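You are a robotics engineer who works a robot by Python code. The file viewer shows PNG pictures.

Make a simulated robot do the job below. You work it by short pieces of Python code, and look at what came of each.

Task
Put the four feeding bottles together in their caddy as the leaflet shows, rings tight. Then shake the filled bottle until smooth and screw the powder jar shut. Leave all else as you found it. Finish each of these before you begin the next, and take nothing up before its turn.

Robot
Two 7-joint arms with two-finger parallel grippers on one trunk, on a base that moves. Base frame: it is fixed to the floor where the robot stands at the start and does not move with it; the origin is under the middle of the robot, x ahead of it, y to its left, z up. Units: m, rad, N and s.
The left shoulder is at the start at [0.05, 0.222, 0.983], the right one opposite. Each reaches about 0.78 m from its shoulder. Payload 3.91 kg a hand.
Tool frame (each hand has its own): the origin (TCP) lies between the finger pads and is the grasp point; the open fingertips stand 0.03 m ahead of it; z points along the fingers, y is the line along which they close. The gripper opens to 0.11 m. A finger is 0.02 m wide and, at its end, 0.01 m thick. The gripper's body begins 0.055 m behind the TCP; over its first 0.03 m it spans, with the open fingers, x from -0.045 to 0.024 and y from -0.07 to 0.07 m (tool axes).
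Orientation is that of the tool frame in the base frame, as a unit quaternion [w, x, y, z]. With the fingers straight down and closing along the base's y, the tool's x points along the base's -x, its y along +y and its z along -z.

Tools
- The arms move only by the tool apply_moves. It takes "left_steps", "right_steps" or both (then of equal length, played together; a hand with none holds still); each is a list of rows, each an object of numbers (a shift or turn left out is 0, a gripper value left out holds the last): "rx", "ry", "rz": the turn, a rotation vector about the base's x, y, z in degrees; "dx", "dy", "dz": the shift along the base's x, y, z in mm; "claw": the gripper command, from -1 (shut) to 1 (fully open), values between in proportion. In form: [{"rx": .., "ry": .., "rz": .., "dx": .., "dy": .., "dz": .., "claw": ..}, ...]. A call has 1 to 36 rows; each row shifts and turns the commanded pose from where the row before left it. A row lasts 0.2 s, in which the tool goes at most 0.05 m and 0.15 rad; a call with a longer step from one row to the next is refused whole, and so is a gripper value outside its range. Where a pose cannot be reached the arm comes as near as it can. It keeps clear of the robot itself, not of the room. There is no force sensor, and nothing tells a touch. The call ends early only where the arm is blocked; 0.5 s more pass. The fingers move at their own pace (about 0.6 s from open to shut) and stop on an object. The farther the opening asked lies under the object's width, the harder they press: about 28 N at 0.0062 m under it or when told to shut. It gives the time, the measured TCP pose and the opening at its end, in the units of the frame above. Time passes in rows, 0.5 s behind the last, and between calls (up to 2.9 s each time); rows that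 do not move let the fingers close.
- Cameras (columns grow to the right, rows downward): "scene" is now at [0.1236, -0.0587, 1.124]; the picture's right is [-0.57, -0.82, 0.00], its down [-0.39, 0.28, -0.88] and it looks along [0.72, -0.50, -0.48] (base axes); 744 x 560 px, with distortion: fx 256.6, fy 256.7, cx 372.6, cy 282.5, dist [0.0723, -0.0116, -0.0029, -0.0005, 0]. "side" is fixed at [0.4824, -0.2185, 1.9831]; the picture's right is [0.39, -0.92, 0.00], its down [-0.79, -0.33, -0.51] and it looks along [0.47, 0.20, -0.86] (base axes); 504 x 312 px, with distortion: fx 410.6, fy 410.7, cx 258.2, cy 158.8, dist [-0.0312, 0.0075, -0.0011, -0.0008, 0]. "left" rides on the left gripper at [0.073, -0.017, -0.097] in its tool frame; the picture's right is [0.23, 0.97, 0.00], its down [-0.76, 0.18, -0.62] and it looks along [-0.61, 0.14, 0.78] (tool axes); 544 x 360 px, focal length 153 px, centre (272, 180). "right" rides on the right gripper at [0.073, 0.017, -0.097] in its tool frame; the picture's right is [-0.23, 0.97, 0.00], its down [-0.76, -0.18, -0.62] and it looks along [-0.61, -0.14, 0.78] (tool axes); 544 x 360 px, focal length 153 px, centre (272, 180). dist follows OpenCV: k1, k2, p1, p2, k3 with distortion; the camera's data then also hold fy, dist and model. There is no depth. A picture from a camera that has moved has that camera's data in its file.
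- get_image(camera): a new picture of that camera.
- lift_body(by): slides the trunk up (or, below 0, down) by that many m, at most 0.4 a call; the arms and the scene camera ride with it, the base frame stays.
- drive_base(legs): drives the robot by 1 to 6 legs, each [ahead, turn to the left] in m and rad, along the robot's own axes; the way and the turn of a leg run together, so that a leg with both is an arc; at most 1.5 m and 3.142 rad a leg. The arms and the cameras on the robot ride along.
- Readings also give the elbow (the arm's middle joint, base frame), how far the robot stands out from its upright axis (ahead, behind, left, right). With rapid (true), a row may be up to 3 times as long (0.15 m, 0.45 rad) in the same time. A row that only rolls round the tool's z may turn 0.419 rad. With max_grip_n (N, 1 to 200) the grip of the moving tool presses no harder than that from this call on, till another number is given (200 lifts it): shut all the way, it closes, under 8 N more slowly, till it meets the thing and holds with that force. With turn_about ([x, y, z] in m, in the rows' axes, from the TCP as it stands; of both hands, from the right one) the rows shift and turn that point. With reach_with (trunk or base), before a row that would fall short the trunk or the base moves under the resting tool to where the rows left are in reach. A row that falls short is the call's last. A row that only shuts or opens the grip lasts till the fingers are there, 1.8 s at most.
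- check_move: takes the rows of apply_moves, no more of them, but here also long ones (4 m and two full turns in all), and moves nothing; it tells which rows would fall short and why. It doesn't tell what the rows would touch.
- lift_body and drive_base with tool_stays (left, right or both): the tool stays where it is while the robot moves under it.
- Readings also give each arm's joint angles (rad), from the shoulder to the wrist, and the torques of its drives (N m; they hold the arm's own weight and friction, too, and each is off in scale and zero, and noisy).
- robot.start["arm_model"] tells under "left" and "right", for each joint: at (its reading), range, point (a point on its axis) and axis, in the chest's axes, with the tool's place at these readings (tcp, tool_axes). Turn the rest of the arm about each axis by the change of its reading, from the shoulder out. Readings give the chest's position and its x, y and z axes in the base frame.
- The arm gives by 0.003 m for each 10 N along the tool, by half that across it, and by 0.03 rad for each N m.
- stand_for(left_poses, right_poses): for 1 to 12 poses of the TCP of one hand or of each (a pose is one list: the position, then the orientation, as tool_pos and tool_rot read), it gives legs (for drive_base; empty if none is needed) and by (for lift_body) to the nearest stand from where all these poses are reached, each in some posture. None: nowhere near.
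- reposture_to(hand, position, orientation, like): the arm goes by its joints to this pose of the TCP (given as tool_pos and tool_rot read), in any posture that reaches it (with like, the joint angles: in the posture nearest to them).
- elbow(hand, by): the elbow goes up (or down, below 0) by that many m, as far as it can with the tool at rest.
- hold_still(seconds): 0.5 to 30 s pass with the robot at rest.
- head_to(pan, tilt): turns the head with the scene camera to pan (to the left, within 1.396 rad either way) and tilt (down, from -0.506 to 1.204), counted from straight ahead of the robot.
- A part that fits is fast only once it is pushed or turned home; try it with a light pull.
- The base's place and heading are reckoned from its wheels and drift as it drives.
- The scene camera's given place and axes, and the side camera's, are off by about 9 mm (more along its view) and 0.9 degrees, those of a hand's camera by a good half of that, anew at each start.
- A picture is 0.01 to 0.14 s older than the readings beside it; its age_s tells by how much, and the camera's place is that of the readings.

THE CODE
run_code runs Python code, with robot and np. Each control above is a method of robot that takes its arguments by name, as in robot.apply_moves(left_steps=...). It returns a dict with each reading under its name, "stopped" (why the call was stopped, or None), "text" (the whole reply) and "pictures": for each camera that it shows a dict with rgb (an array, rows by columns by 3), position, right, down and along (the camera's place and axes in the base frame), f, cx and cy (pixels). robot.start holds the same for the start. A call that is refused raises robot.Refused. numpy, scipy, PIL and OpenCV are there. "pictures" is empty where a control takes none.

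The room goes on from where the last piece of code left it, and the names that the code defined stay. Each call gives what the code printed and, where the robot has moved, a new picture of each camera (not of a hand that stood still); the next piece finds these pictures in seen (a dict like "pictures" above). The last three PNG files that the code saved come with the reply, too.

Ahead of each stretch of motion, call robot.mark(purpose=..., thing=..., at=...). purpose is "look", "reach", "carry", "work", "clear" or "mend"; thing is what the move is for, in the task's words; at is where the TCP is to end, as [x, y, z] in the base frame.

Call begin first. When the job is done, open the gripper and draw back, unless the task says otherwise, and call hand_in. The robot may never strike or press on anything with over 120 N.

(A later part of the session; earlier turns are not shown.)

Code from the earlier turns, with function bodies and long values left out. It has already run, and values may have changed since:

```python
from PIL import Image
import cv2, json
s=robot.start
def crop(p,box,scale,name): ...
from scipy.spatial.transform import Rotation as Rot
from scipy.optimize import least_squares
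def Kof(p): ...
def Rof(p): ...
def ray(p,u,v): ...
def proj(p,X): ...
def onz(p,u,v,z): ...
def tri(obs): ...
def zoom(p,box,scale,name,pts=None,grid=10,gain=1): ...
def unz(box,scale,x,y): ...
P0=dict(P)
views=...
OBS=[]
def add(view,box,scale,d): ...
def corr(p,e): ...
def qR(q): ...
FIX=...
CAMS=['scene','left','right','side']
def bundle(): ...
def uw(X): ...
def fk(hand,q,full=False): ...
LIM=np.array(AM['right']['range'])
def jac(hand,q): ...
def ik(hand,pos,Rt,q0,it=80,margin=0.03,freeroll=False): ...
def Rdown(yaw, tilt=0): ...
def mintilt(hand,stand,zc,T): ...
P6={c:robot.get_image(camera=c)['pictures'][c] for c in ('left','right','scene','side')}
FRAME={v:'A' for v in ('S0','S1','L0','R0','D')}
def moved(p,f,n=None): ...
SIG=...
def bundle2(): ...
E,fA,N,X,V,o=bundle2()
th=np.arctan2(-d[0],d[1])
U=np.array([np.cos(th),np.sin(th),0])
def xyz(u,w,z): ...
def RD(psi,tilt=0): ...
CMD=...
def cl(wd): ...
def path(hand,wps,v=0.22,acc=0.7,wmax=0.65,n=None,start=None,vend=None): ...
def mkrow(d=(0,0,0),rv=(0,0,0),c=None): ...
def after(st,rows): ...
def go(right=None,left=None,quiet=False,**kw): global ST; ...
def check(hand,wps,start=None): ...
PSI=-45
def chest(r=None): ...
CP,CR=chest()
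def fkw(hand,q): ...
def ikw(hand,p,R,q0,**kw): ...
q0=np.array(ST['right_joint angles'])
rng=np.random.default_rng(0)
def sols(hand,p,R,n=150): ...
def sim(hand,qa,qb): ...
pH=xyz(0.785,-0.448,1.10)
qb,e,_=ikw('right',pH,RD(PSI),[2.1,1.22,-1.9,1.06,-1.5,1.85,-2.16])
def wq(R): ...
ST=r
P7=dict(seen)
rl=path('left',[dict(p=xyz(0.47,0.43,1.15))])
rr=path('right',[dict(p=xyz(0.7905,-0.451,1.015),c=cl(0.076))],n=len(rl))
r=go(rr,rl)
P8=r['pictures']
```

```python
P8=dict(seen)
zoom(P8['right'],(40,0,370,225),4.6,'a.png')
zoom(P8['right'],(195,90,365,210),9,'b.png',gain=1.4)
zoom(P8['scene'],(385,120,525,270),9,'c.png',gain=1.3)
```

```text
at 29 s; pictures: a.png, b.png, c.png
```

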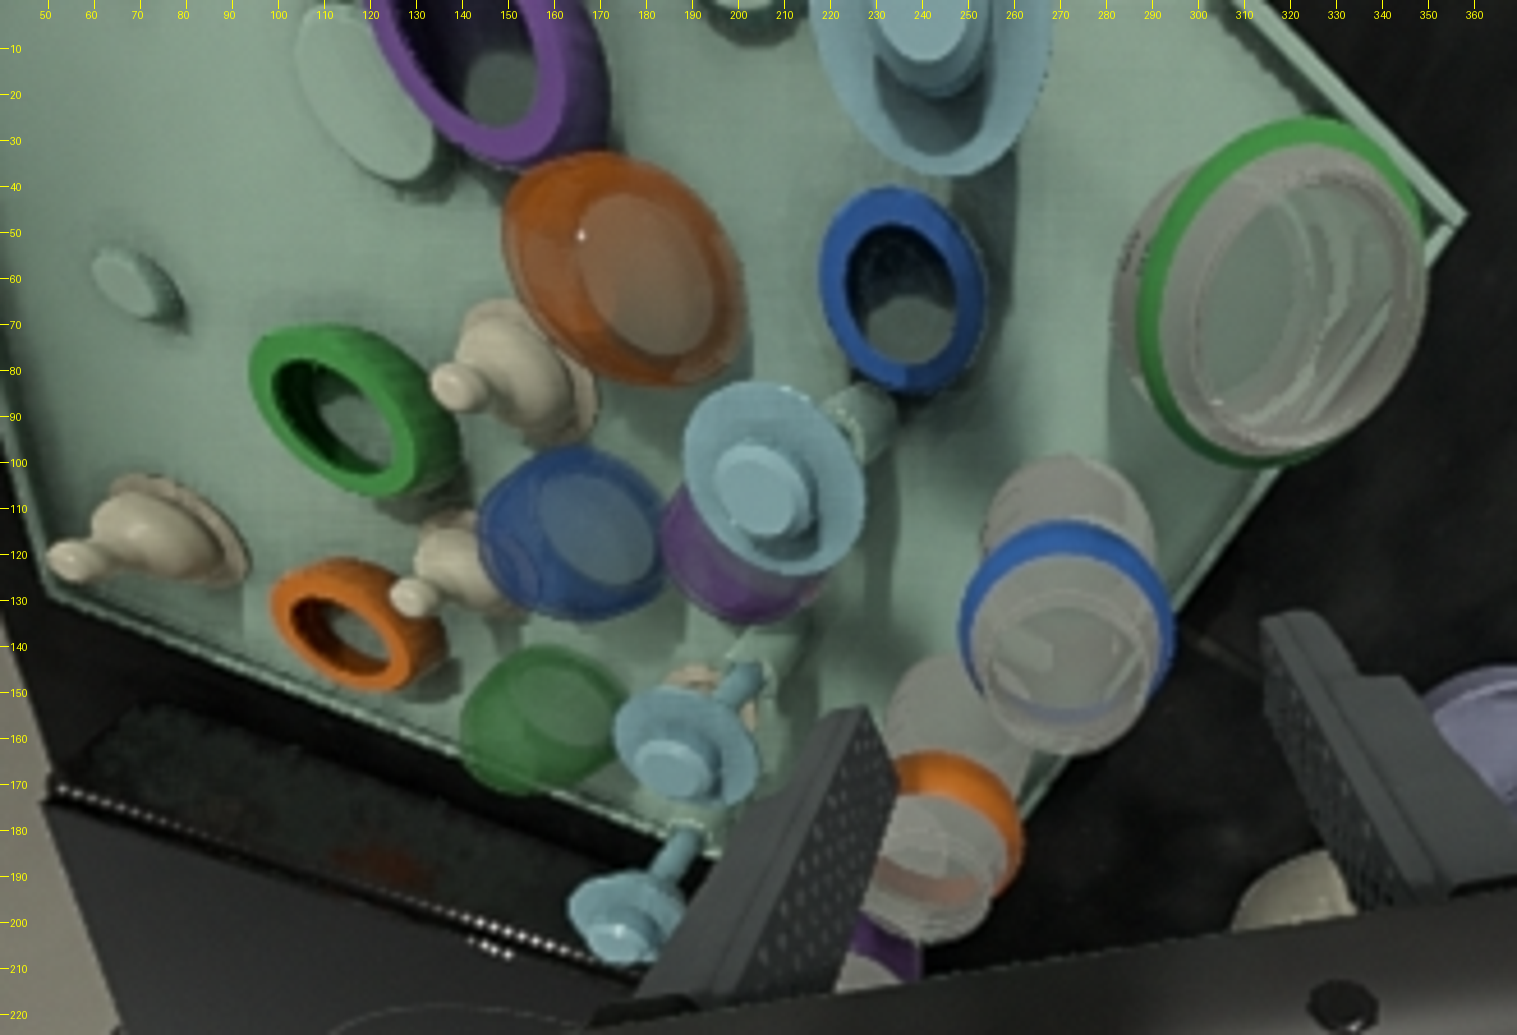

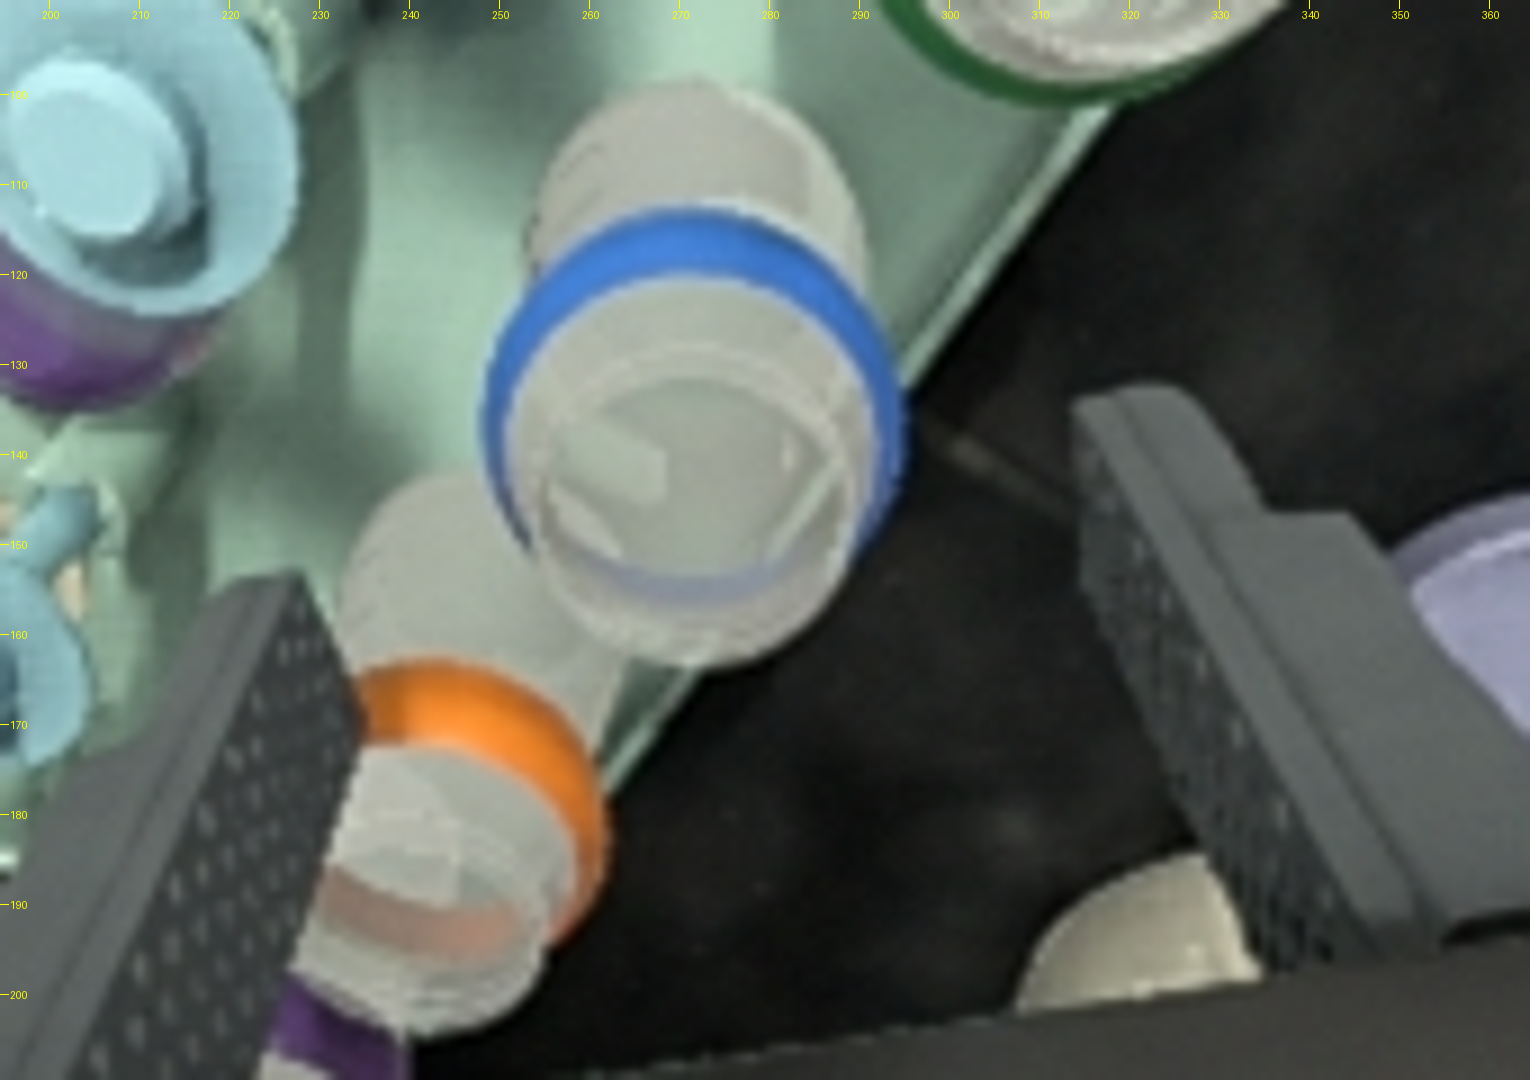

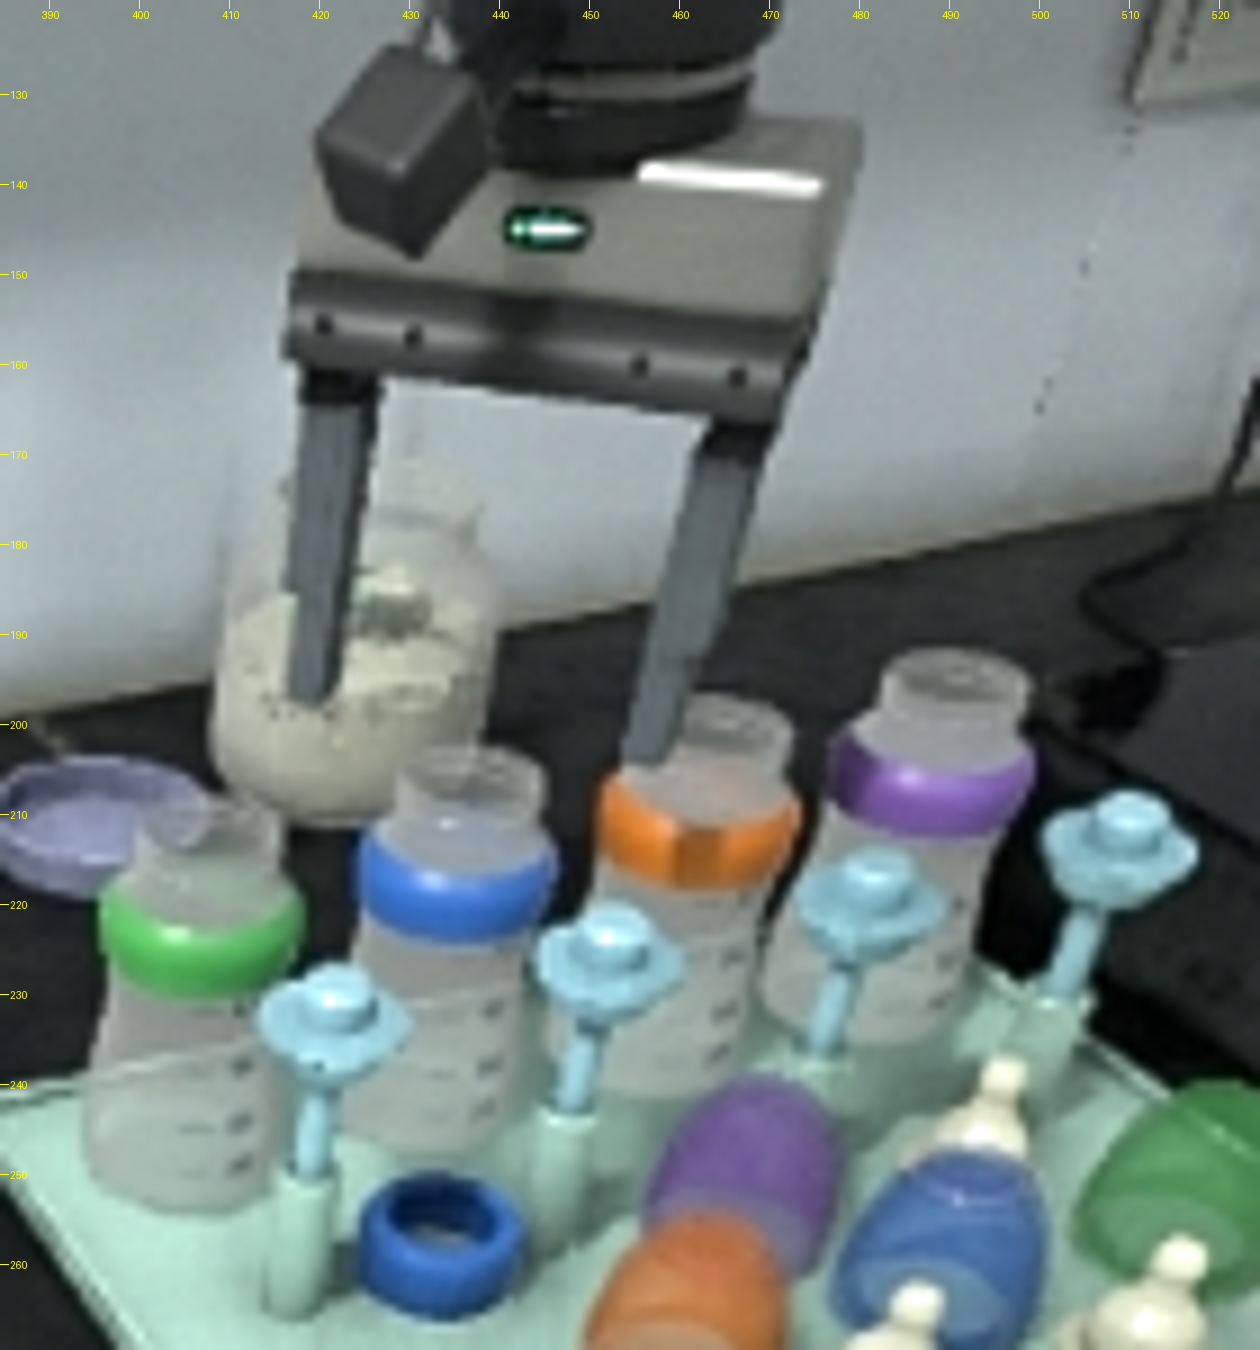

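```python
def tile(ims,name):
    Wd=sum(i.width for i in ims);H=max(i.height for i in ims);o=Image.new('RGB',(Wd,H));x=0
    for i in ims:o.paste(i,(x,0));x+=i.width
    o.save(name)
tile([zoom(P6['right'],(190,145,230,195),18,'t.png',gain=2.2,grid=5),zoom(P0['right'],(325,120,365,170),18,'t.png',gain=1.6,grid=5)],'a.png')
tile([zoom(P7['right'],(190,145,230,195),18,'t.png',gain=2,grid=5),zoom(P7['right'],(325,120,365,170),18,'t.png',gain=2,grid=5)],'b.png')
import os;os.remove('t.png')
```

```text
at 29 s; pictures: a.png, b.png
```

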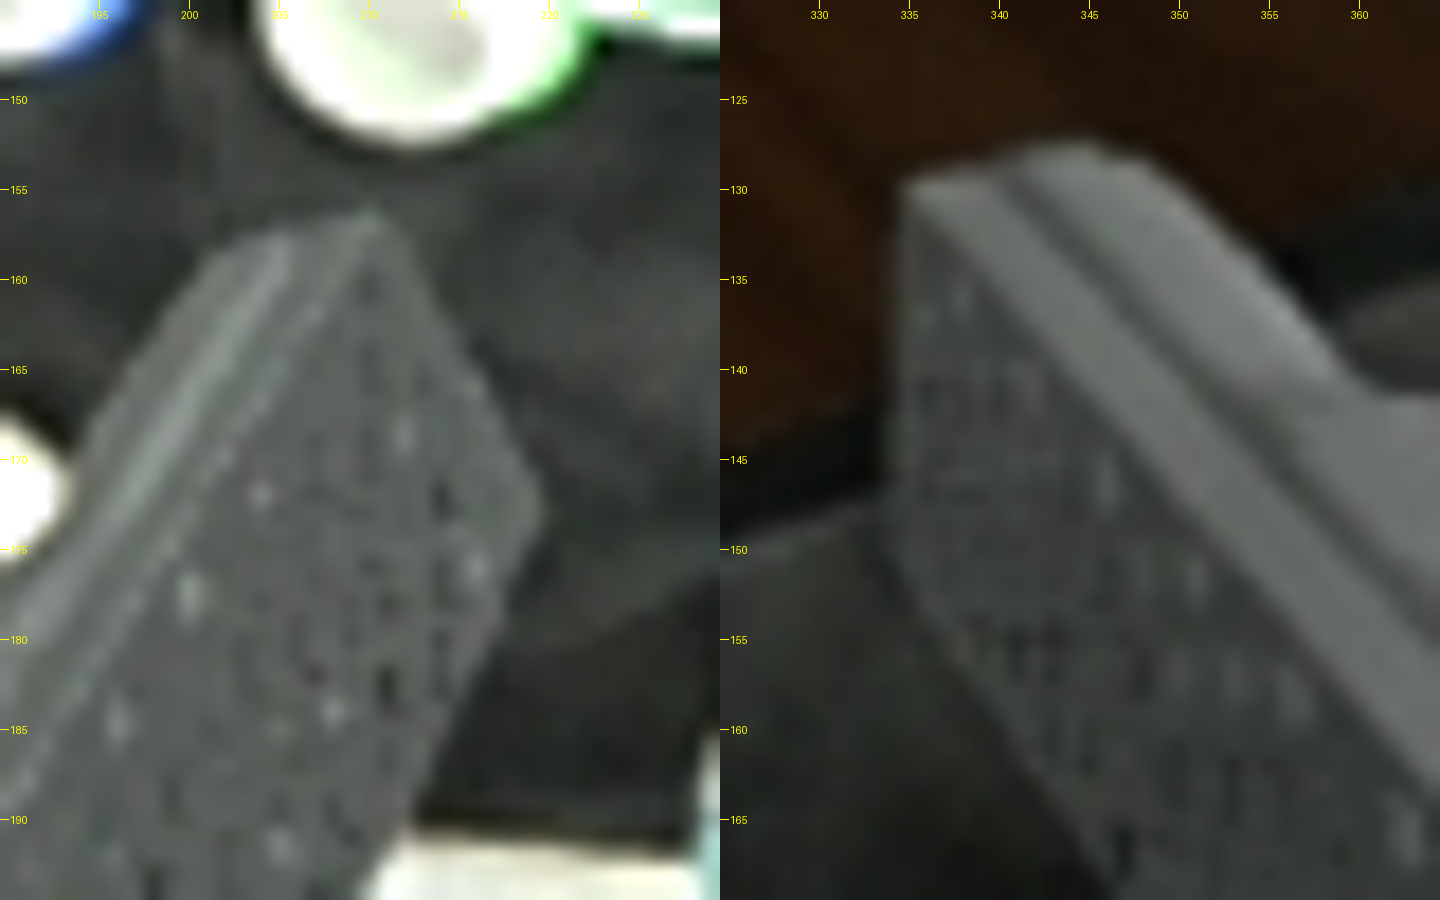

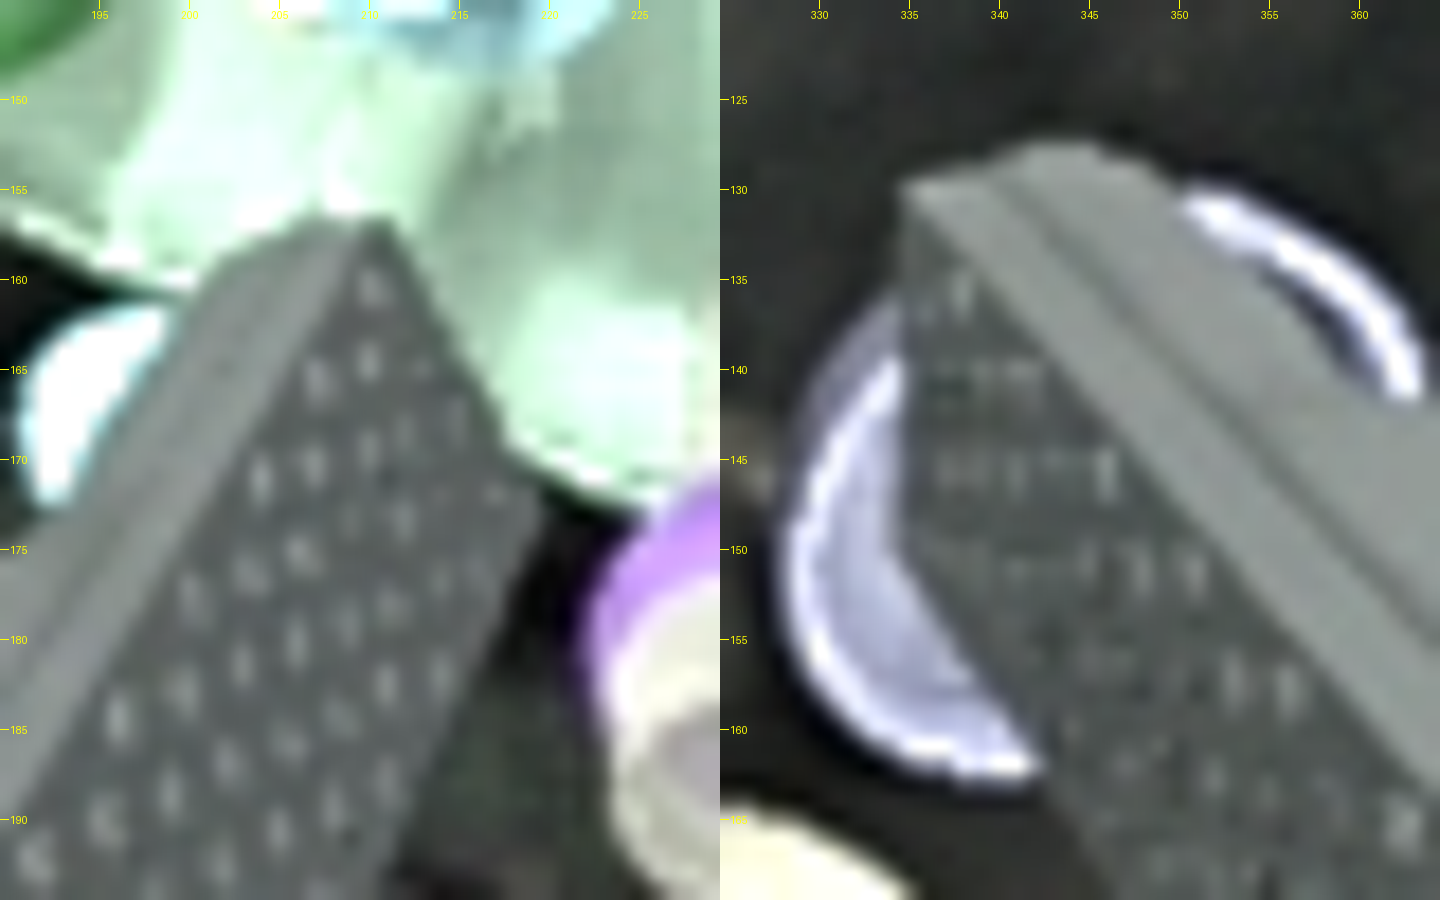

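```python
from scipy.ndimage import map_coordinates, gaussian_filter
from scipy.spatial import ConvexHull
def fproj(p,X):
    c=(np.atleast_2d(X)-p['position'])@np.array([p['right'],p['down'],p['along']]).T
    x=c[:,0]/c[:,2];y=c[:,1]/c[:,2]
    d=p.get('dist')
    if d is not None:
        r2=x*x+y*y;k=1+d[0]*r2+d[1]*r2*r2
        x,y=x*k+2*d[2]*x*y+d[3]*(r2+2*x*x),y*k+d[2]*(r2+2*y*y)+2*d[3]*x*y
    return np.c_[p['f']*x+p['cx'],p.get('fy',p['f'])*y+p['cy']]
def samp(p,uv):
    if '_f' not in p: p['_f']=[gaussian_filter(p['rgb'][:,:,k].astype(float),0.5) for k in range(3)]
    return np.stack([map_coordinates(a,[uv[...,1],uv[...,0]],order=1,mode='nearest') for a in p['_f']],-1)
def findedge(p,uv,nr,rng_=2.5,test=None,gmin=6):
    tt=np.arange(-rng_-0.75,rng_+0.76,0.25)
    S=samp(p,uv[:,None,:]+tt[None,:,None]*nr[:,None,:])
    G=np.linalg.norm(S[:,4:]-S[:,:-4],axis=2);tg=tt[2:-2]
    Gs=G*np.exp(-0.5*(tg/(rng_*1.2))**2)
    if test is not None:
        ins=samp(p,uv[:,None,:]+(tg[None,:,None]-1.3)*nr[:,None,:]);out=samp(p,uv[:,None,:]+(tg[None,:,None]+1.3)*nr[:,None,:])
        Gs=Gs*test(ins,out)
    k=np.argmax(Gs,1);i=np.arange(len(k));ok=(k>0)&(k<len(tg)-1)&(Gs[i,k]>gmin)
    # centroid of the gradient peak
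    wd=np.exp(-0.5*((tg[None]-tg[k][:,None])/1.0)**2)*np.clip(G-0.4*G[i,k][:,None],0,None)
    t=(wd*tg).sum(1)/(wd.sum(1)+1e-9)
    H,Wd=p['rgb'].shape[:2];ok&=(uv[:,0]>2)&(uv[:,0]<Wd-3)&(uv[:,1]>2)&(uv[:,1]<H-3)
    return uv+t[:,None]*nr,ok
def hsv(c):
    c=np.asarray(c,np.float32);sh=c.shape;return cv2.cvtColor((c/255).reshape(-1,1,3),cv2.COLOR_RGB2HSV).reshape(sh)
def iscol(name):
    def f(c):
        h=hsv(c);H,S,Vv=h[...,0],h[...,1],h[...,2]
        return {'b':(H>205)&(H<235)&(S>0.36),'p':(H>255)&(H<305)&(S>0.22),'g':(H>95)&(H<140)&(S>0.33),'o':(H>10)&(H<36)&(S>0.42),
                'v':(H>175)&(H<208)&(S>0.14)&(S<0.5)&(Vv>0.3),'t':(H>25)&(H<65)&(S>0.1)&(S<0.36)&(Vv>0.3)}[name]
    return f
def edgeof(name):
    f=iscol(name);return lambda a,b:f(a)&~f(b)
brightout=lambda a,b:b.sum(-1)>a.sum(-1)+25
brightin=lambda a,b:a.sum(-1)>b.sum(-1)+25
def circ(c,r,z,a): return np.c_[c[0]+r*np.cos(a),c[1]+r*np.sin(a),z+0*a]
def normals(uv,closed=True):
    t=np.roll(uv,-1,0)-np.roll(uv,1,0) if closed else np.gradient(uv,axis=0)
    n=np.c_[t[:,1],-t[:,0]];n/=np.linalg.norm(n,axis=1)[:,None]+1e-12
    if closed and np.sum((uv-uv.mean(0))*n)<0:n=-n
    return n
AN=np.linspace(0,2*np.pi,48,endpoint=False)
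def hullpts(p,c,prof):
    a=np.linspace(0,2*np.pi,72,endpoint=False)
    uv=np.vstack([fproj(p,circ(c,r,z,a)) for r,z in prof]);h=ConvexHull(uv).vertices
    uvh=uv[h];keep=[0]
    for i in range(1,len(h)):
        if np.linalg.norm(uvh[i]-uvh[keep[-1]])>1.2: keep.append(i)
    h=h[keep];return h//72,a[h%72],uv[h]
views.update({'S7':('scene',P7['scene']),'R7':('right',P7['right']),'S8':('scene',P8['scene']),'R8':('right',P8['right'])})
add('R7',(85,0),5,dict(mBL=(1255,277),mFR=(80,585),p2=(200,47),p3=(199,323),q2=(409,185),tD=(135,549),tC=(407,581),tB=(466,408),ro=(333,614),rg=(357,431),rp=(497,140),rb=(814,338),v1=(857,147),v2=(725,480),v3=(636,705)))
add('R8',(40,0),4.6,dict(mBL=(1467,214),mFR=(48,596),p3=(131,283),tD=(72,561),tC=(413,597),tB=(455,386),ro=(343,636),rg=(332,418),rb=(900,293),v2=(757,490),v3=(673,768),v4=(619,942)))
add('S8',(385,120),9,dict(v1=(336,981),v2=(613,924),v3=(877,866),v4=(1133,808),rb=(443,1206),tA=(1003,1078),tB=(917,1305),tC=(1180,1259),bp=(955,673),bb=(470,771)))
# fingertip corners of the right hand: (opening, side y, side x, pixel)
FC=[(0.11,-1,1,(210.6,156.1)),(0.11,-1,-1,(219.7,173.0)),(0.11,1,1,(334.6,129.6)),(0.11,1,-1,(334.0,150.5)),
    (0.076,1,1,(313.6,134.3)),(0.076,1,-1,(314.5,154.5)),(0.076,-1,1,(227.8,152.8)),(0.076,-1,-1,(235.2,169.2))]
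Rt=qR(s['right_tool_rot']).inv()
TC0=dict(P0['right']);TC0['position']=np.array([0.073,0.0168,-0.0968])
for k in ('right','down','along'): TC0[k]=Rt.apply(P0['right'][k])
print([TC0[k] for k in ('right','down','along')])
for nm,pp,tp,tq in (('0',P0['right'],s['right_tool_pos'],s['right_tool_rot']),('8',P8['right'],ST['right_tool_pos'],ST['right_tool_rot'])):
    print(nm,qR(tq).inv().apply(pp['position']-np.array(tp)),qR(tq).inv().apply([pp[k] for k in ('right','down','along')]))
T1=corr(TC0,E['right'])
for w_,sy,sx,uv in FC: print(fproj(T1,[sx*0.01,sy*w_/2,0.03])-uv,fproj(TC0,[sx*0.01,sy*w_/2,0.03])-uv)
```

```text
[array([-0.226 ,  0.9741, -0.0009]), array([-0.7612, -0.1771, -0.6239]), array([-0.608 , -0.1403,  0.7815])]
0 [ 0.0733  0.0168 -0.0965] [[-0.226   0.9741 -0.0009]
 [-0.7612 -0.1771 -0.6239]
 [-0.608  -0.1403  0.7815]]
8 [ 0.0734  0.0187 -0.0981] [[-0.2264  0.974   0.001 ]
 [-0.7614 -0.1764 -0.6239]
 [-0.6075 -0.142   0.7815]]
[[-1.8712 -1.5252]] [[3.5662 4.7898]]
[[-1.3631 -1.066 ]] [[3.1974 3.9174]]
[[-1.4475 -1.7266]] [[-3.1991  6.515 ]]
[[-1.3488 -0.9081]] [[-2.8195  5.4469]]
[[-1.6531 -1.8758]] [[-2.0757  6.0154]]
[[-1.1709 -1.1317]] [[-1.5436  4.9762]]
[[-1.6654 -1.9605]] [[2.8551 4.6053]]
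[[-0.734  -0.4183]] [[3.0436 4.7454]]
at 29 s; pictures: none, as the robot has not moved
```

```python
TC0['position']=np.array([0.073,0.017,-0.097]);TC0['right'],TC0['down'],TC0['along']=Rof(dict(right=[-0.2262,0.974,0],down=[-0.7613,-0.1768,-0.6239],along=[-0.6078,-0.1411,0.7815]))
TC0.pop('rgb',None)
def fromtool(pic,tp,tR,TC=None):
    TC=TC or TC0;q=dict(pic);q['position']=tp+tR.apply(TC['position'])
    for k in ('right','down','along'): q[k]=tR.apply(TC[k])
    return q
def toolof(pic):
    R=Rot.from_matrix(Rof(pic).T@Rof(TC0));return np.array(pic['position'])-R.apply(TC0['position']),R
def avgpose(ps,Rs): return np.mean(ps,0),Rot.concatenate(Rs).mean()
t7,r7=toolof(P7['right']);t8,r8=toolof(P8['right'])
print(t7-pH,t8-CMD['right'][0],np.degrees((r7*RD(PSI).inv()).as_rotvec()),np.degrees((r8*RD(PSI).inv()).as_rotvec()))
views['R7']=('right',fromtool(P7['right'],(t7+np.array([0.8593,-0.2811,1.0997]))/2,r7))
views['R8']=('right',fromtool(P8['right'],(t8+np.array(ST['right_tool_pos']))/2,r8))
class Fit:
    def __init__(s_): s_.v={};s_.prior={}
    def add(s_,k,val,sig=None):
        s_.v[k]=np.atleast_1d(np.array(val,float))
        if sig is not None: s_.prior[k]=(s_.v[k].copy() if not isinstance(sig,tuple) else np.array(sig[0],float),np.array(sig if not isinstance(sig,tuple) else sig[1],float))
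    def solve(s_,fun,free=None,loss='soft_l1'):
        ks=free or list(s_.v);ix=np.cumsum([0]+[len(s_.v[k]) for k in ks])
        def un(x):
            d=dict(s_.v);d.update({k:x[ix[i]:ix[i+1]] for i,k in enumerate(ks)});return d
        def f(x):
            d=un(x);return np.concatenate([np.ravel(a) for a in fun(d)]+[np.ravel((d[k]-m)/sg) for k,(m,sg) in s_.prior.items() if k in ks])
        o=least_squares(f,np.concatenate([s_.v[k] for k in ks]),loss=loss,x_scale='jac',max_nfev=25)
        s_.v=un(o.x);sd=np.sqrt(np.diag(np.linalg.pinv(o.jac.T@o.jac)));s_.sd={k:sd[ix[i]:ix[i+1]] for i,k in enumerate(ks)};return o
F=Fit()
for c in CAMS: F.add('E'+c,E[c],(np.zeros(6),SIG[c]))
F.add('fA',fA,(np.zeros(3),[.02,.02,.05]))
for v in views: F.add('N'+v,np.zeros(6),[.0009,.0009,.0009,.001,.001,.001])
PN=[k for k in X if k not in FIX]
for k in PN: F.add(k,X[k])
F.add('fing',[0,0.01,0.03,0],[0.0004,0.001,0.0007,0.0005])
cc=(X['cFL']+X['cFR']+X['cBL']+X['cBR'])/4
F.add('cad',[cc[0],cc[1],th,0.893]);F.add('cadS',[0.0444,0.1563,0.029,0.005,0.076])
F.add('ringS',[0.0155]);F.add('ventS',[0.02,0.009])
def cams(d): return {v:moved(corr(views[v][1],d['E'+views[v][0]]),d['fA'] if FRAME.get(v)=='A' else np.zeros(3),d['N'+v]) for v in views}
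def cadpt(d,a,b):
    x,y,t,z=d['cad'];return np.c_[x+a*np.cos(t)-b*np.sin(t),y+a*np.sin(t)+b*np.cos(t),z+0*(a+b)]
def wellc(d,i): return cadpt(d,d['cadS'][3],(i-1.5)*d['cadS'][4])[0]
LS=np.linspace(-0.9,0.9,24)
FEAT={}
for i in range(4): FEAT['well%d'%i]=(lambda d,i=i:circ(wellc(d,i),d['cadS'][2],d['cad'][3],AN),True,brightout)
FEAT['cadB']=(lambda d:cadpt(d,d['cadS'][0]+0*LS,LS*d['cadS'][1]),False,None)
FEAT['cadF']=(lambda d:cadpt(d,-d['cadS'][0]+0*LS,LS*d['cadS'][1]),False,None)
FEAT['cadL']=(lambda d:cadpt(d,LS[::2]*d['cadS'][0],d['cadS'][1]+0*LS[::2]),False,None)
FEAT['cadR']=(lambda d:cadpt(d,LS[::2]*d['cadS'][0],-d['cadS'][1]+0*LS[::2]),False,None)
for k in ('rb','rp','rg','ro'): FEAT[k]=(lambda d,k=k:circ(d[k],d['ringS'][0],d[k][2],AN),True,brightout)
for k in ('v1','v2','v3','v4'): FEAT[k]=(lambda d,k=k:circ(d[k],d['ventS'][0],d[k][2]-d['ventS'][1],AN),True,edgeof('v'))
CADF=['well0','well1','well2','well3','cadB','cadF','cadL','cadR']
USE={v:list(CADF) for v in ('S1','L0','S6','R6','L6','S7','S8')}
USE['D']=['cadB','well3','v1','v2','v3','v4']
for v in ('R6','R7','R8'): USE[v]=USE.get(v,[])+['rb','rp','rg','ro','v1','v2','v3','v4']
for v in ('S6','S7','S8'): USE[v]+=['rb','rp','rg','ro']
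def measure(d,rg):
    Vv=cams(d);M=[]
    for v,fs in USE.items():
        p=Vv[v]
        for k in fs:
            fn,closed,test=FEAT[k];uv=fproj(p,fn(d));nr=normals(uv,closed);q,ok=findedge(p,uv,nr,rg,test,gmin=8)
            if ok.sum()>5: M.append((v,k,q[ok],nr[ok],ok,max(1,np.sqrt(ok.sum()/6))*0.25))
    return M
def resid(d,M):
    Vv=cams(d);res=[];Rf=Rot.from_rotvec([0,0,d['fA'][2]]);XX={k:d[k] for k in PN}
    for k in FIX: XX[k]=Rf.apply(FIX[k])+[d['fA'][0],d['fA'][1],0]
    for v in views:
        oo=[(k,uv) for vv,k,uv in OBS if vv==v and k in XX]
        if oo: res.append((fproj(Vv[v],[XX[k] for k,_ in oo])-[uv for _,uv in oo])/(0.6 if v in('R7','R8') else 0.35))
    T1=corr(TC0,d['Eright']);g=d['fing']
    res.append((fproj(T1,[[g[0]+sx*g[1],sy*(w_/2+g[3]),g[2]] for w_,sy,sx,uv in FC])-[f[3] for f in FC])/0.35)
    G={k:FEAT[k][0](d) for k in {m[1] for m in M}}
    for v,k,q,nr,ok,sg in M: res.append(((fproj(Vv[v],G[k][ok])-q)*nr).sum(1)/sg)
    return res
import time;t0=time.time()
F.solve(lambda d:resid(d,[]),free=[k for k in F.v if k not in('cad','cadS','ringS','ventS')])
for rg in (2.5,1.5):
    M=measure(F.v,rg);o=F.solve(lambda d:resid(d,M))
print(time.time()-t0)
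for k in F.v:
    if k in PN: print(k,uw(F.v[k]),end='; ')
    else: print(k,F.v[k],F.sd[k])
V=cams(F.v)
def over(v,box,scale,name):
    pts=np.vstack([fproj(V[v],FEAT[k][0](F.v)) for k in USE[v]]);return zoom(V[v],box,scale,name,pts=pts)
over('R8',(40,0,370,225),4.6,'a.png');over('S8',(70,305,360,465),5,'b.png')
```

```text
[-0.0002 -0.0006  0.0008] [0.0009 0.0011 0.0004] [ 0.0832  0.2424 -0.2597] [-0.0815  0.2917 -0.2969]
82.07023358345032
Escene [0.0108 0.0088 0.0125 0.0052 0.005  0.0076] [0.001  0.0007 0.0009 0.0014 0.0016 0.0012]
Eleft [-0.0051 -0.0005 -0.0012 -0.0052 -0.0065  0.0054] [0.001  0.0013 0.0012 0.0025 0.0017 0.0017]
Eright [ 0.0005  0.0036  0.0061 -0.0031  0.0011 -0.0034] [0.0003 0.0006 0.0007 0.0018 0.0015 0.0015]
Eside [ 0.0087 -0.0017  0.0057  0.0009 -0.0083  0.0021] [0.0035 0.0031 0.0022 0.0032 0.0031 0.0021]
fA [ 0.0021  0.0014 -0.0054] [0.001 0.001 0.001]
NS0 [-0.      0.0005 -0.0005 -0.0004 -0.0001  0.0003] [0.0007 0.0008 0.0006 0.0009 0.0009 0.0009]
NS1 [ 0.0003  0.0008  0.0002 -0.0001  0.0002 -0.0001] [0.0008 0.0008 0.0006 0.0008 0.0008 0.0008]
NL0 [-0.0006 -0.0002 -0.0004 -0.0001  0.0002 -0.0002] [0.0009 0.0008 0.0008 0.001  0.001  0.0009]
NR0 [ 0.0017  0.0004 -0.0001  0.0003 -0.0003  0.    ] [0.0012 0.0008 0.0007 0.001  0.001  0.0009]
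ND [ 0.0002 -0.0001 -0.      0.0001  0.      0.    ] [0.0009 0.0009 0.0009 0.001  0.001  0.001 ]
NS6 [-0.0002 -0.0004  0.0001  0.0001 -0.0002 -0.0001] [0.0005 0.0006 0.0005 0.0006 0.0008 0.0006]
NR6 [ 0.0003  0.0009  0.0002 -0.0006 -0.0001 -0.0004] [0.0007 0.0008 0.0007 0.0011 0.0009 0.0009]
NL6 [ 0.0005  0.0002  0.0004  0.0003 -0.0002 -0.    ] [0.0009 0.0008 0.0008 0.001  0.001  0.0009]
NS7 [ 0.     -0.0004  0.      0.0002  0.0001 -0.0001] [0.0006 0.0006 0.0005 0.0007 0.0009 0.0006]
NR7 [-0.0001  0.0008  0.001   0.0002 -0.      0.0016] [0.0006 0.0008 0.0006 0.0009 0.0009 0.0011]
NS8 [-0.     -0.0003  0.      0.      0.0001 -0.0002] [0.0006 0.0006 0.0005 0.0006 0.0008 0.0006]
NR8 [-0.0005 -0.0004  0.     -0.0001 -0.0002 -0.0002] [0.0006 0.0007 0.0006 0.0009 0.0009 0.0009]
bb [ 0.7894 -0.4524  0.9706]; bg [ 0.7905 -0.3777  0.9684]; bo [ 0.7901 -0.5294  0.969 ]; bp [ 0.7905 -0.6049  0.9697]; cBL [0.6109 0.1712 0.893 ]; cBR [ 0.6107 -0.1428  0.8926]; cFL [0.5219 0.1704 0.8938]; cFLb [0.5228 0.1715 0.8597]; cFR [ 0.5216 -0.1423  0.8936]; cFRb [ 0.5224 -0.1422  0.8606]; jar [ 1.0038 -0.5448  0.9584]; lBL [0.8309 0.2541 0.8642]; lTL [0.9806 0.2527 1.1253]; lTR [ 0.9818 -0.1673  1.125 ]; lid [ 0.9797 -0.4373  0.8738]; mBL [ 0.8358 -0.3305  0.8683]; mFL [ 0.4998 -0.331   0.8668]; mFR [ 0.4997 -0.6557  0.8698]; p1 [ 0.5399 -0.3792  0.868 ]; p2 [ 0.5394 -0.4546  0.8686]; p3 [ 0.5393 -0.5304  0.8686]; q1 [ 0.5958 -0.3785  0.8692]; q2 [ 0.5947 -0.4547  0.8698]; q5 [ 0.6602 -0.379   0.8691]; rb [ 0.7214 -0.4207  0.8857]; rg [ 0.5957 -0.5314  0.8832]; ro [ 0.5959 -0.6076  0.8831]; rp [ 0.6221 -0.429   0.8827]; tA [ 0.706  -0.581   0.8968]; tB [ 0.6329 -0.4966  0.8974]; tC [ 0.6252 -0.5662  0.8971]; tD [ 0.539  -0.6065  0.8977]; v1 [ 0.7217 -0.3783  0.9612]; v2 [ 0.7218 -0.4548  0.9614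]; v3 [ 0.7217 -0.5304  0.9617]; v4 [ 0.7217 -0.6063  0.9626]; fing [-0.0001  0.0097  0.0294  0.0005] [0.0004 0.0002 0.0008 0.0003]
cad [0.5517 0.1274 0.2004 0.893 ] [0.0009 0.0009 0.0017 0.0007]
cadS [ 0.0443  0.1565  0.0293 -0.0001  0.0762] [0.0001 0.0004 0.0001 0.0001 0.0002]
ringS [0.0141] [0.0001]
ventS [0.0183 0.0096] [0.0001 0.0004]
at 29 s; pictures: a.png, b.png
```

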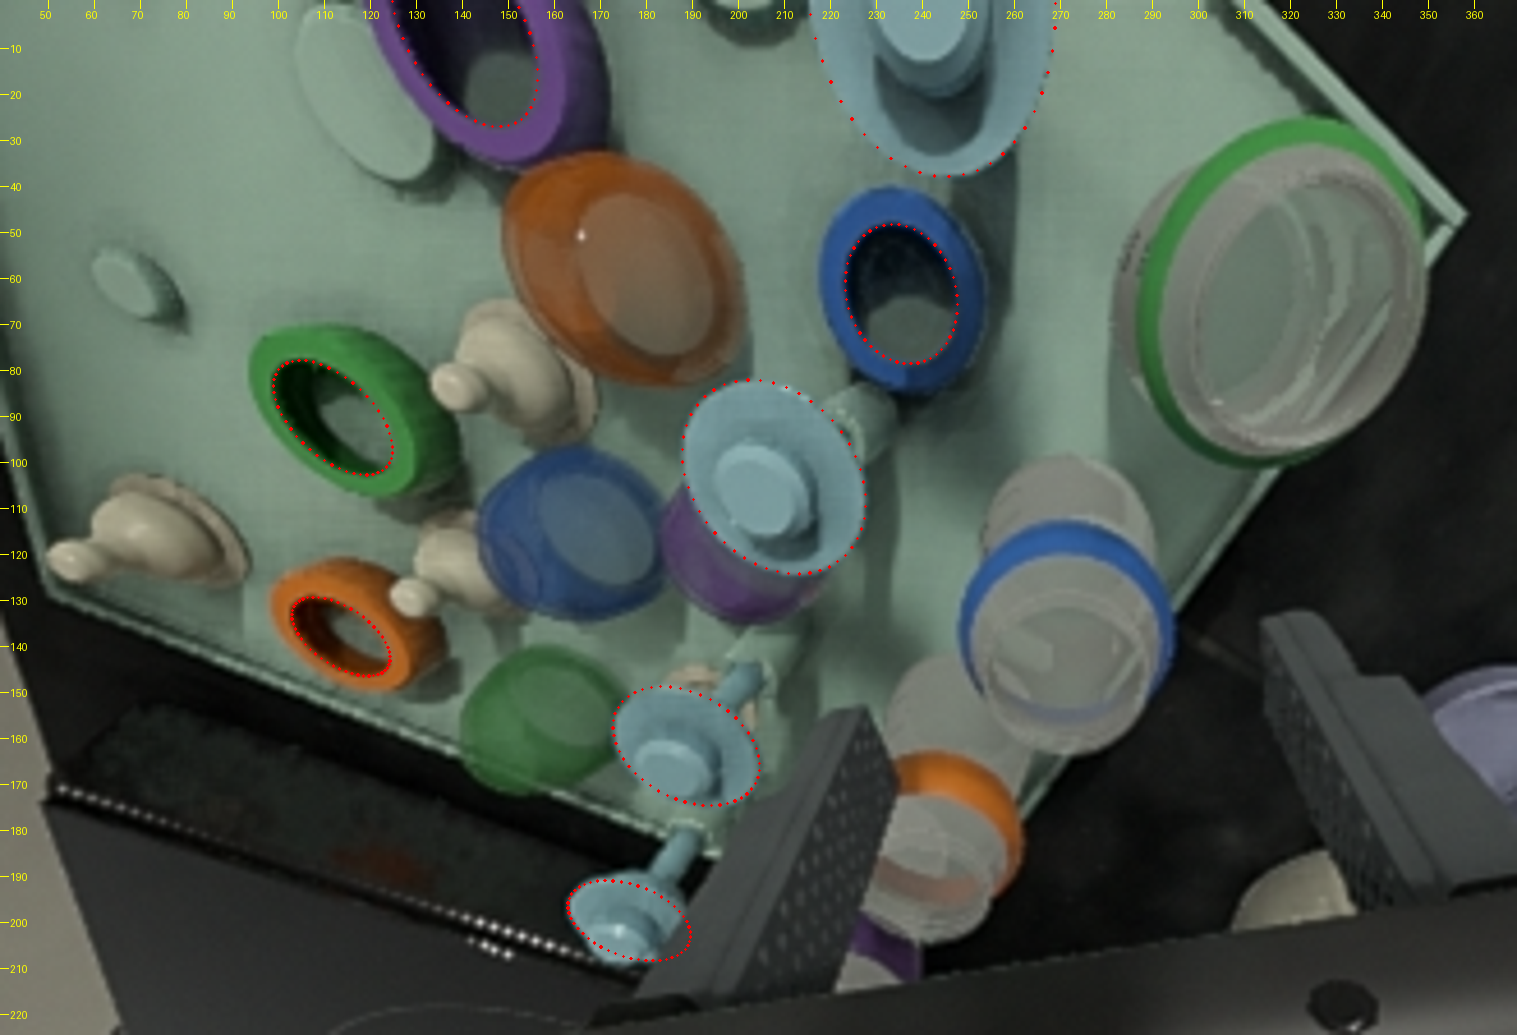

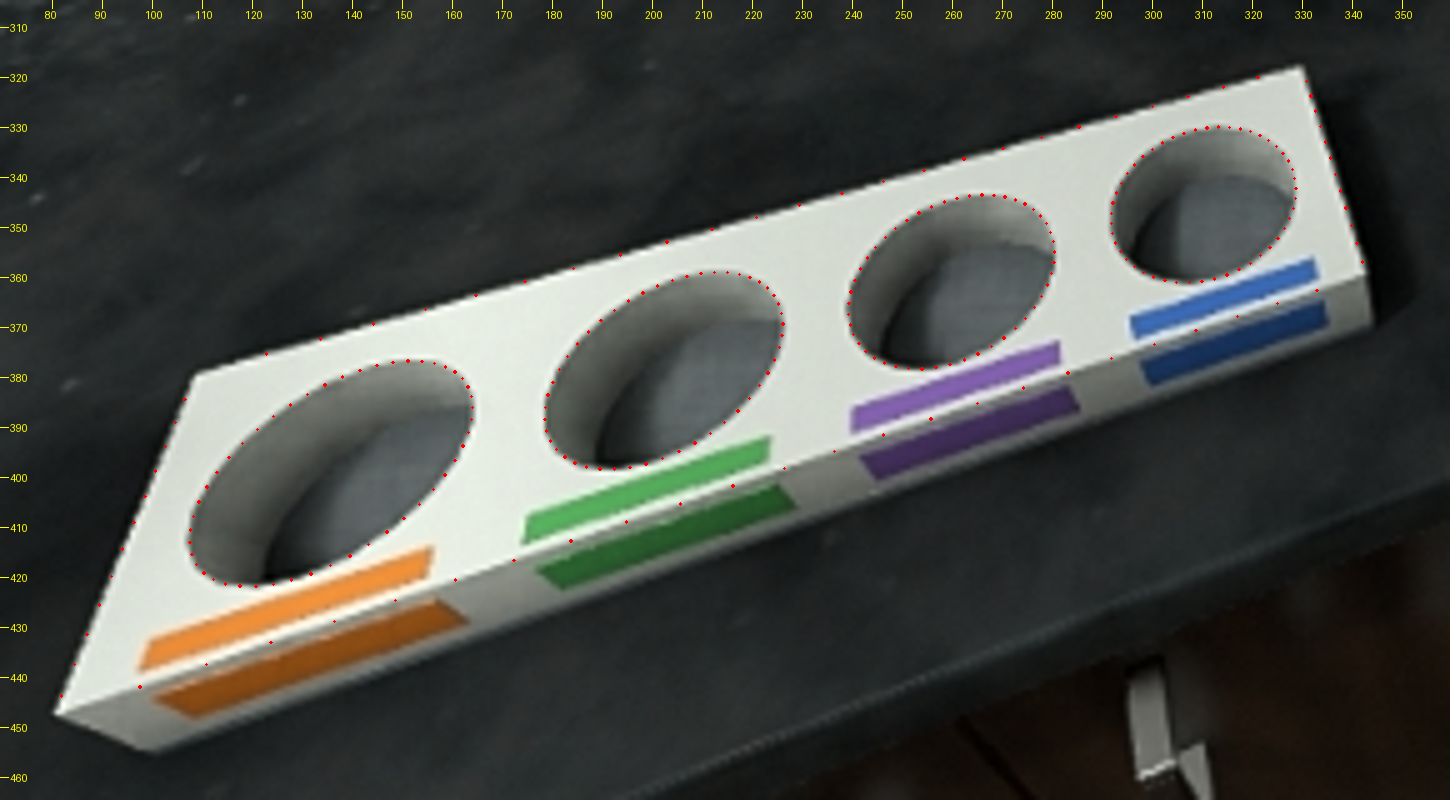

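```python
E={c:F.v['E'+c] for c in CAMS};TC=corr(TC0,E['right']);print(TC['position'])
WELL=[wellc(F.v,i) for i in range(4)];print([uw(w) for w in WELL])
def silfit(G,items,vs,proff,iters=(3,2,1.5),free=None,extra=None):
    # items: (name, colour test); G: Fit with name->(x,y,dz) and shape 'S'
    for rg in iters:
        M=[]
        for nm,test in items:
            for p in vs:
                if (np.r_[G.v[nm][:2],0.9]-p['position'])@p['along']<0.03: continue
                idx,a,uv=hullpts(p,G.v[nm],proff(G.v,nm));nr=normals(uv);q,ok=findedge(p,uv,nr,rg,test)
                if ok.sum()>4: M.append((nm,p,idx[ok],a[ok],q[ok],nr[ok]))
        def fun(d):
            res=[]
            for nm,p,idx,a,q,nr in M:
                pr=np.array(proff(d,nm))[idx];Xs=np.c_[d[nm][0]+pr[:,0]*np.cos(a),d[nm][1]+pr[:,0]*np.sin(a),pr[:,1]]
                res.append(((fproj(p,Xs)-q)*nr).sum(1)/0.35)
            return res+(extra(d) if extra else [])
        G.solve(fun,free=free,loss='cauchy')
    return M
def showsil(p,G,names,proff,box,scale,name,more=None):
    pts=[hullpts(p,G.v[n],proff(G.v,n))[2] for n in names]+(more or [])
    return zoom(p,box,scale,name,pts=np.vstack(pts))
VS=[V[v] for v in ('S0','S1','S6','R6','R7','R8','D')]
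GB=Fit()
for k in ('bb','bg','bo','bp'): GB.add(k,F.v[k][:2])
GB.add('S',[0.0245,0.932,0.0265,0.939,0.0262,0.944,0.023,0.949],[0.003]*8)
pB=lambda d,n:d['S'].reshape(-1,2)
silfit(GB,[(k,edgeof(k[1])) for k in ('bb','bg','bo','bp')],VS,pB)
print({k:uw(np.r_[v,0])[:2] for k,v in GB.v.items() if k!='S'},GB.v['S'])
GR=Fit()
for k in ('rb','rg','ro','rp'): GR.add(k,F.v[k][:2])
GR.add('S',[0.0225,0.866,0.0225,0.879,0.0205,0.883],[0.003]*6)
silfit(GR,[(k,edgeof(k[1])) for k in ('rb','rg','ro','rp')],VS,pB)
print({k:uw(np.r_[v,0])[:2] for k,v in GR.v.items() if k!='S'},GR.v['S'])
GC=Fit()
for k,uv in dict(cb=(0.660,-0.531),cg=(0.660,-0.607),co=(0.660,-0.455),cp=(0.708,-0.497)).items(): GC.add(k,xyz(*uv,0)[:2])
ZS=np.array([0.866,0.876,0.886,0.895,0.902,0.907,0.910])
GC.add('S',[0.0245,0.0243,0.023,0.020,0.015,0.009,0.002],[0.004]*7);GC.add('Z',[0,0],[0.003,0.004])
pC=lambda d,n:np.c_[np.abs(d['S']),ZS+d['Z'][0]+(d['Z'][1]-d['Z'][0])*(ZS-ZS[0])/(ZS[-1]-ZS[0])]
silfit(GC,[(k,edgeof(k[1])) for k in ('cb','cg','co','cp')],VS,pC,iters=(4,3,2,1.5))
print({k:uw(np.r_[v,0])[:2] for k,v in GC.v.items() if k[0]=='c'},pC(GC.v,0))
for v,box,sc,nm in (('R8',(40,0,370,225),4.6,'a.png'),('S1',(455,210,744,350),5,'b.png'),('S6',(375,160,585,355),7,'c.png')):
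    p=V[v];more=[hullpts(p,GR.v[n],pB(GR.v,n))[2] for n in ('rb','rg','ro','rp')]+[hullpts(p,GC.v[n],pC(GC.v,n))[2] for n in ('cb','cg','co','cp')]
    more+=[fproj(p,circ(GB.v[k],0.0185,0.969,AN[::2])) for k in ('bb','bg','bo','bp')]+[fproj(p,circ(GB.v[k],0.026,0.872,AN[::2])) for k in ('bb','bg','bo','bp')]
    showsil(p,GB,('bb','bg','bo','bp'),pB,box,sc,nm,more)
```

```text
[ 0.0664  0.0159 -0.0945]
[array([ 0.5657, -0.1001,  0.893 ]), array([ 0.5658, -0.0239,  0.893 ]), array([0.566 , 0.0523, 0.893 ]), array([0.5661, 0.1285, 0.893 ])]
{'bb': array([ 0.7927, -0.455 ]), 'bg': array([ 0.7925, -0.3779]), 'bo': array([ 0.7924, -0.5308]), 'bp': array([ 0.792 , -0.6073])} [0.0251 0.9334 0.0265 0.939  0.0285 0.9431 0.0217 0.9481]
{'rb': array([ 0.7206, -0.4213]), 'rg': array([ 0.5956, -0.5315]), 'ro': array([ 0.5956, -0.6078]), 'rp': array([ 0.6221, -0.429 ])} [0.021  0.8647 0.0212 0.8787 0.0208 0.8814]
{'cb': array([ 0.6596, -0.5312]), 'cg': array([ 0.6598, -0.608 ]), 'co': array([ 0.6595, -0.4549]), 'cp': array([ 0.7053, -0.504 ])} [[0.0237 0.8658]
 [0.024  0.8765]
 [0.0224 0.8873]
 [0.02   0.8971]
 [0.0153 0.9046]
 [0.0113 0.91  ]
 [0.0005 0.9132]]
at 29 s; pictures: a.png, b.png, c.png
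```

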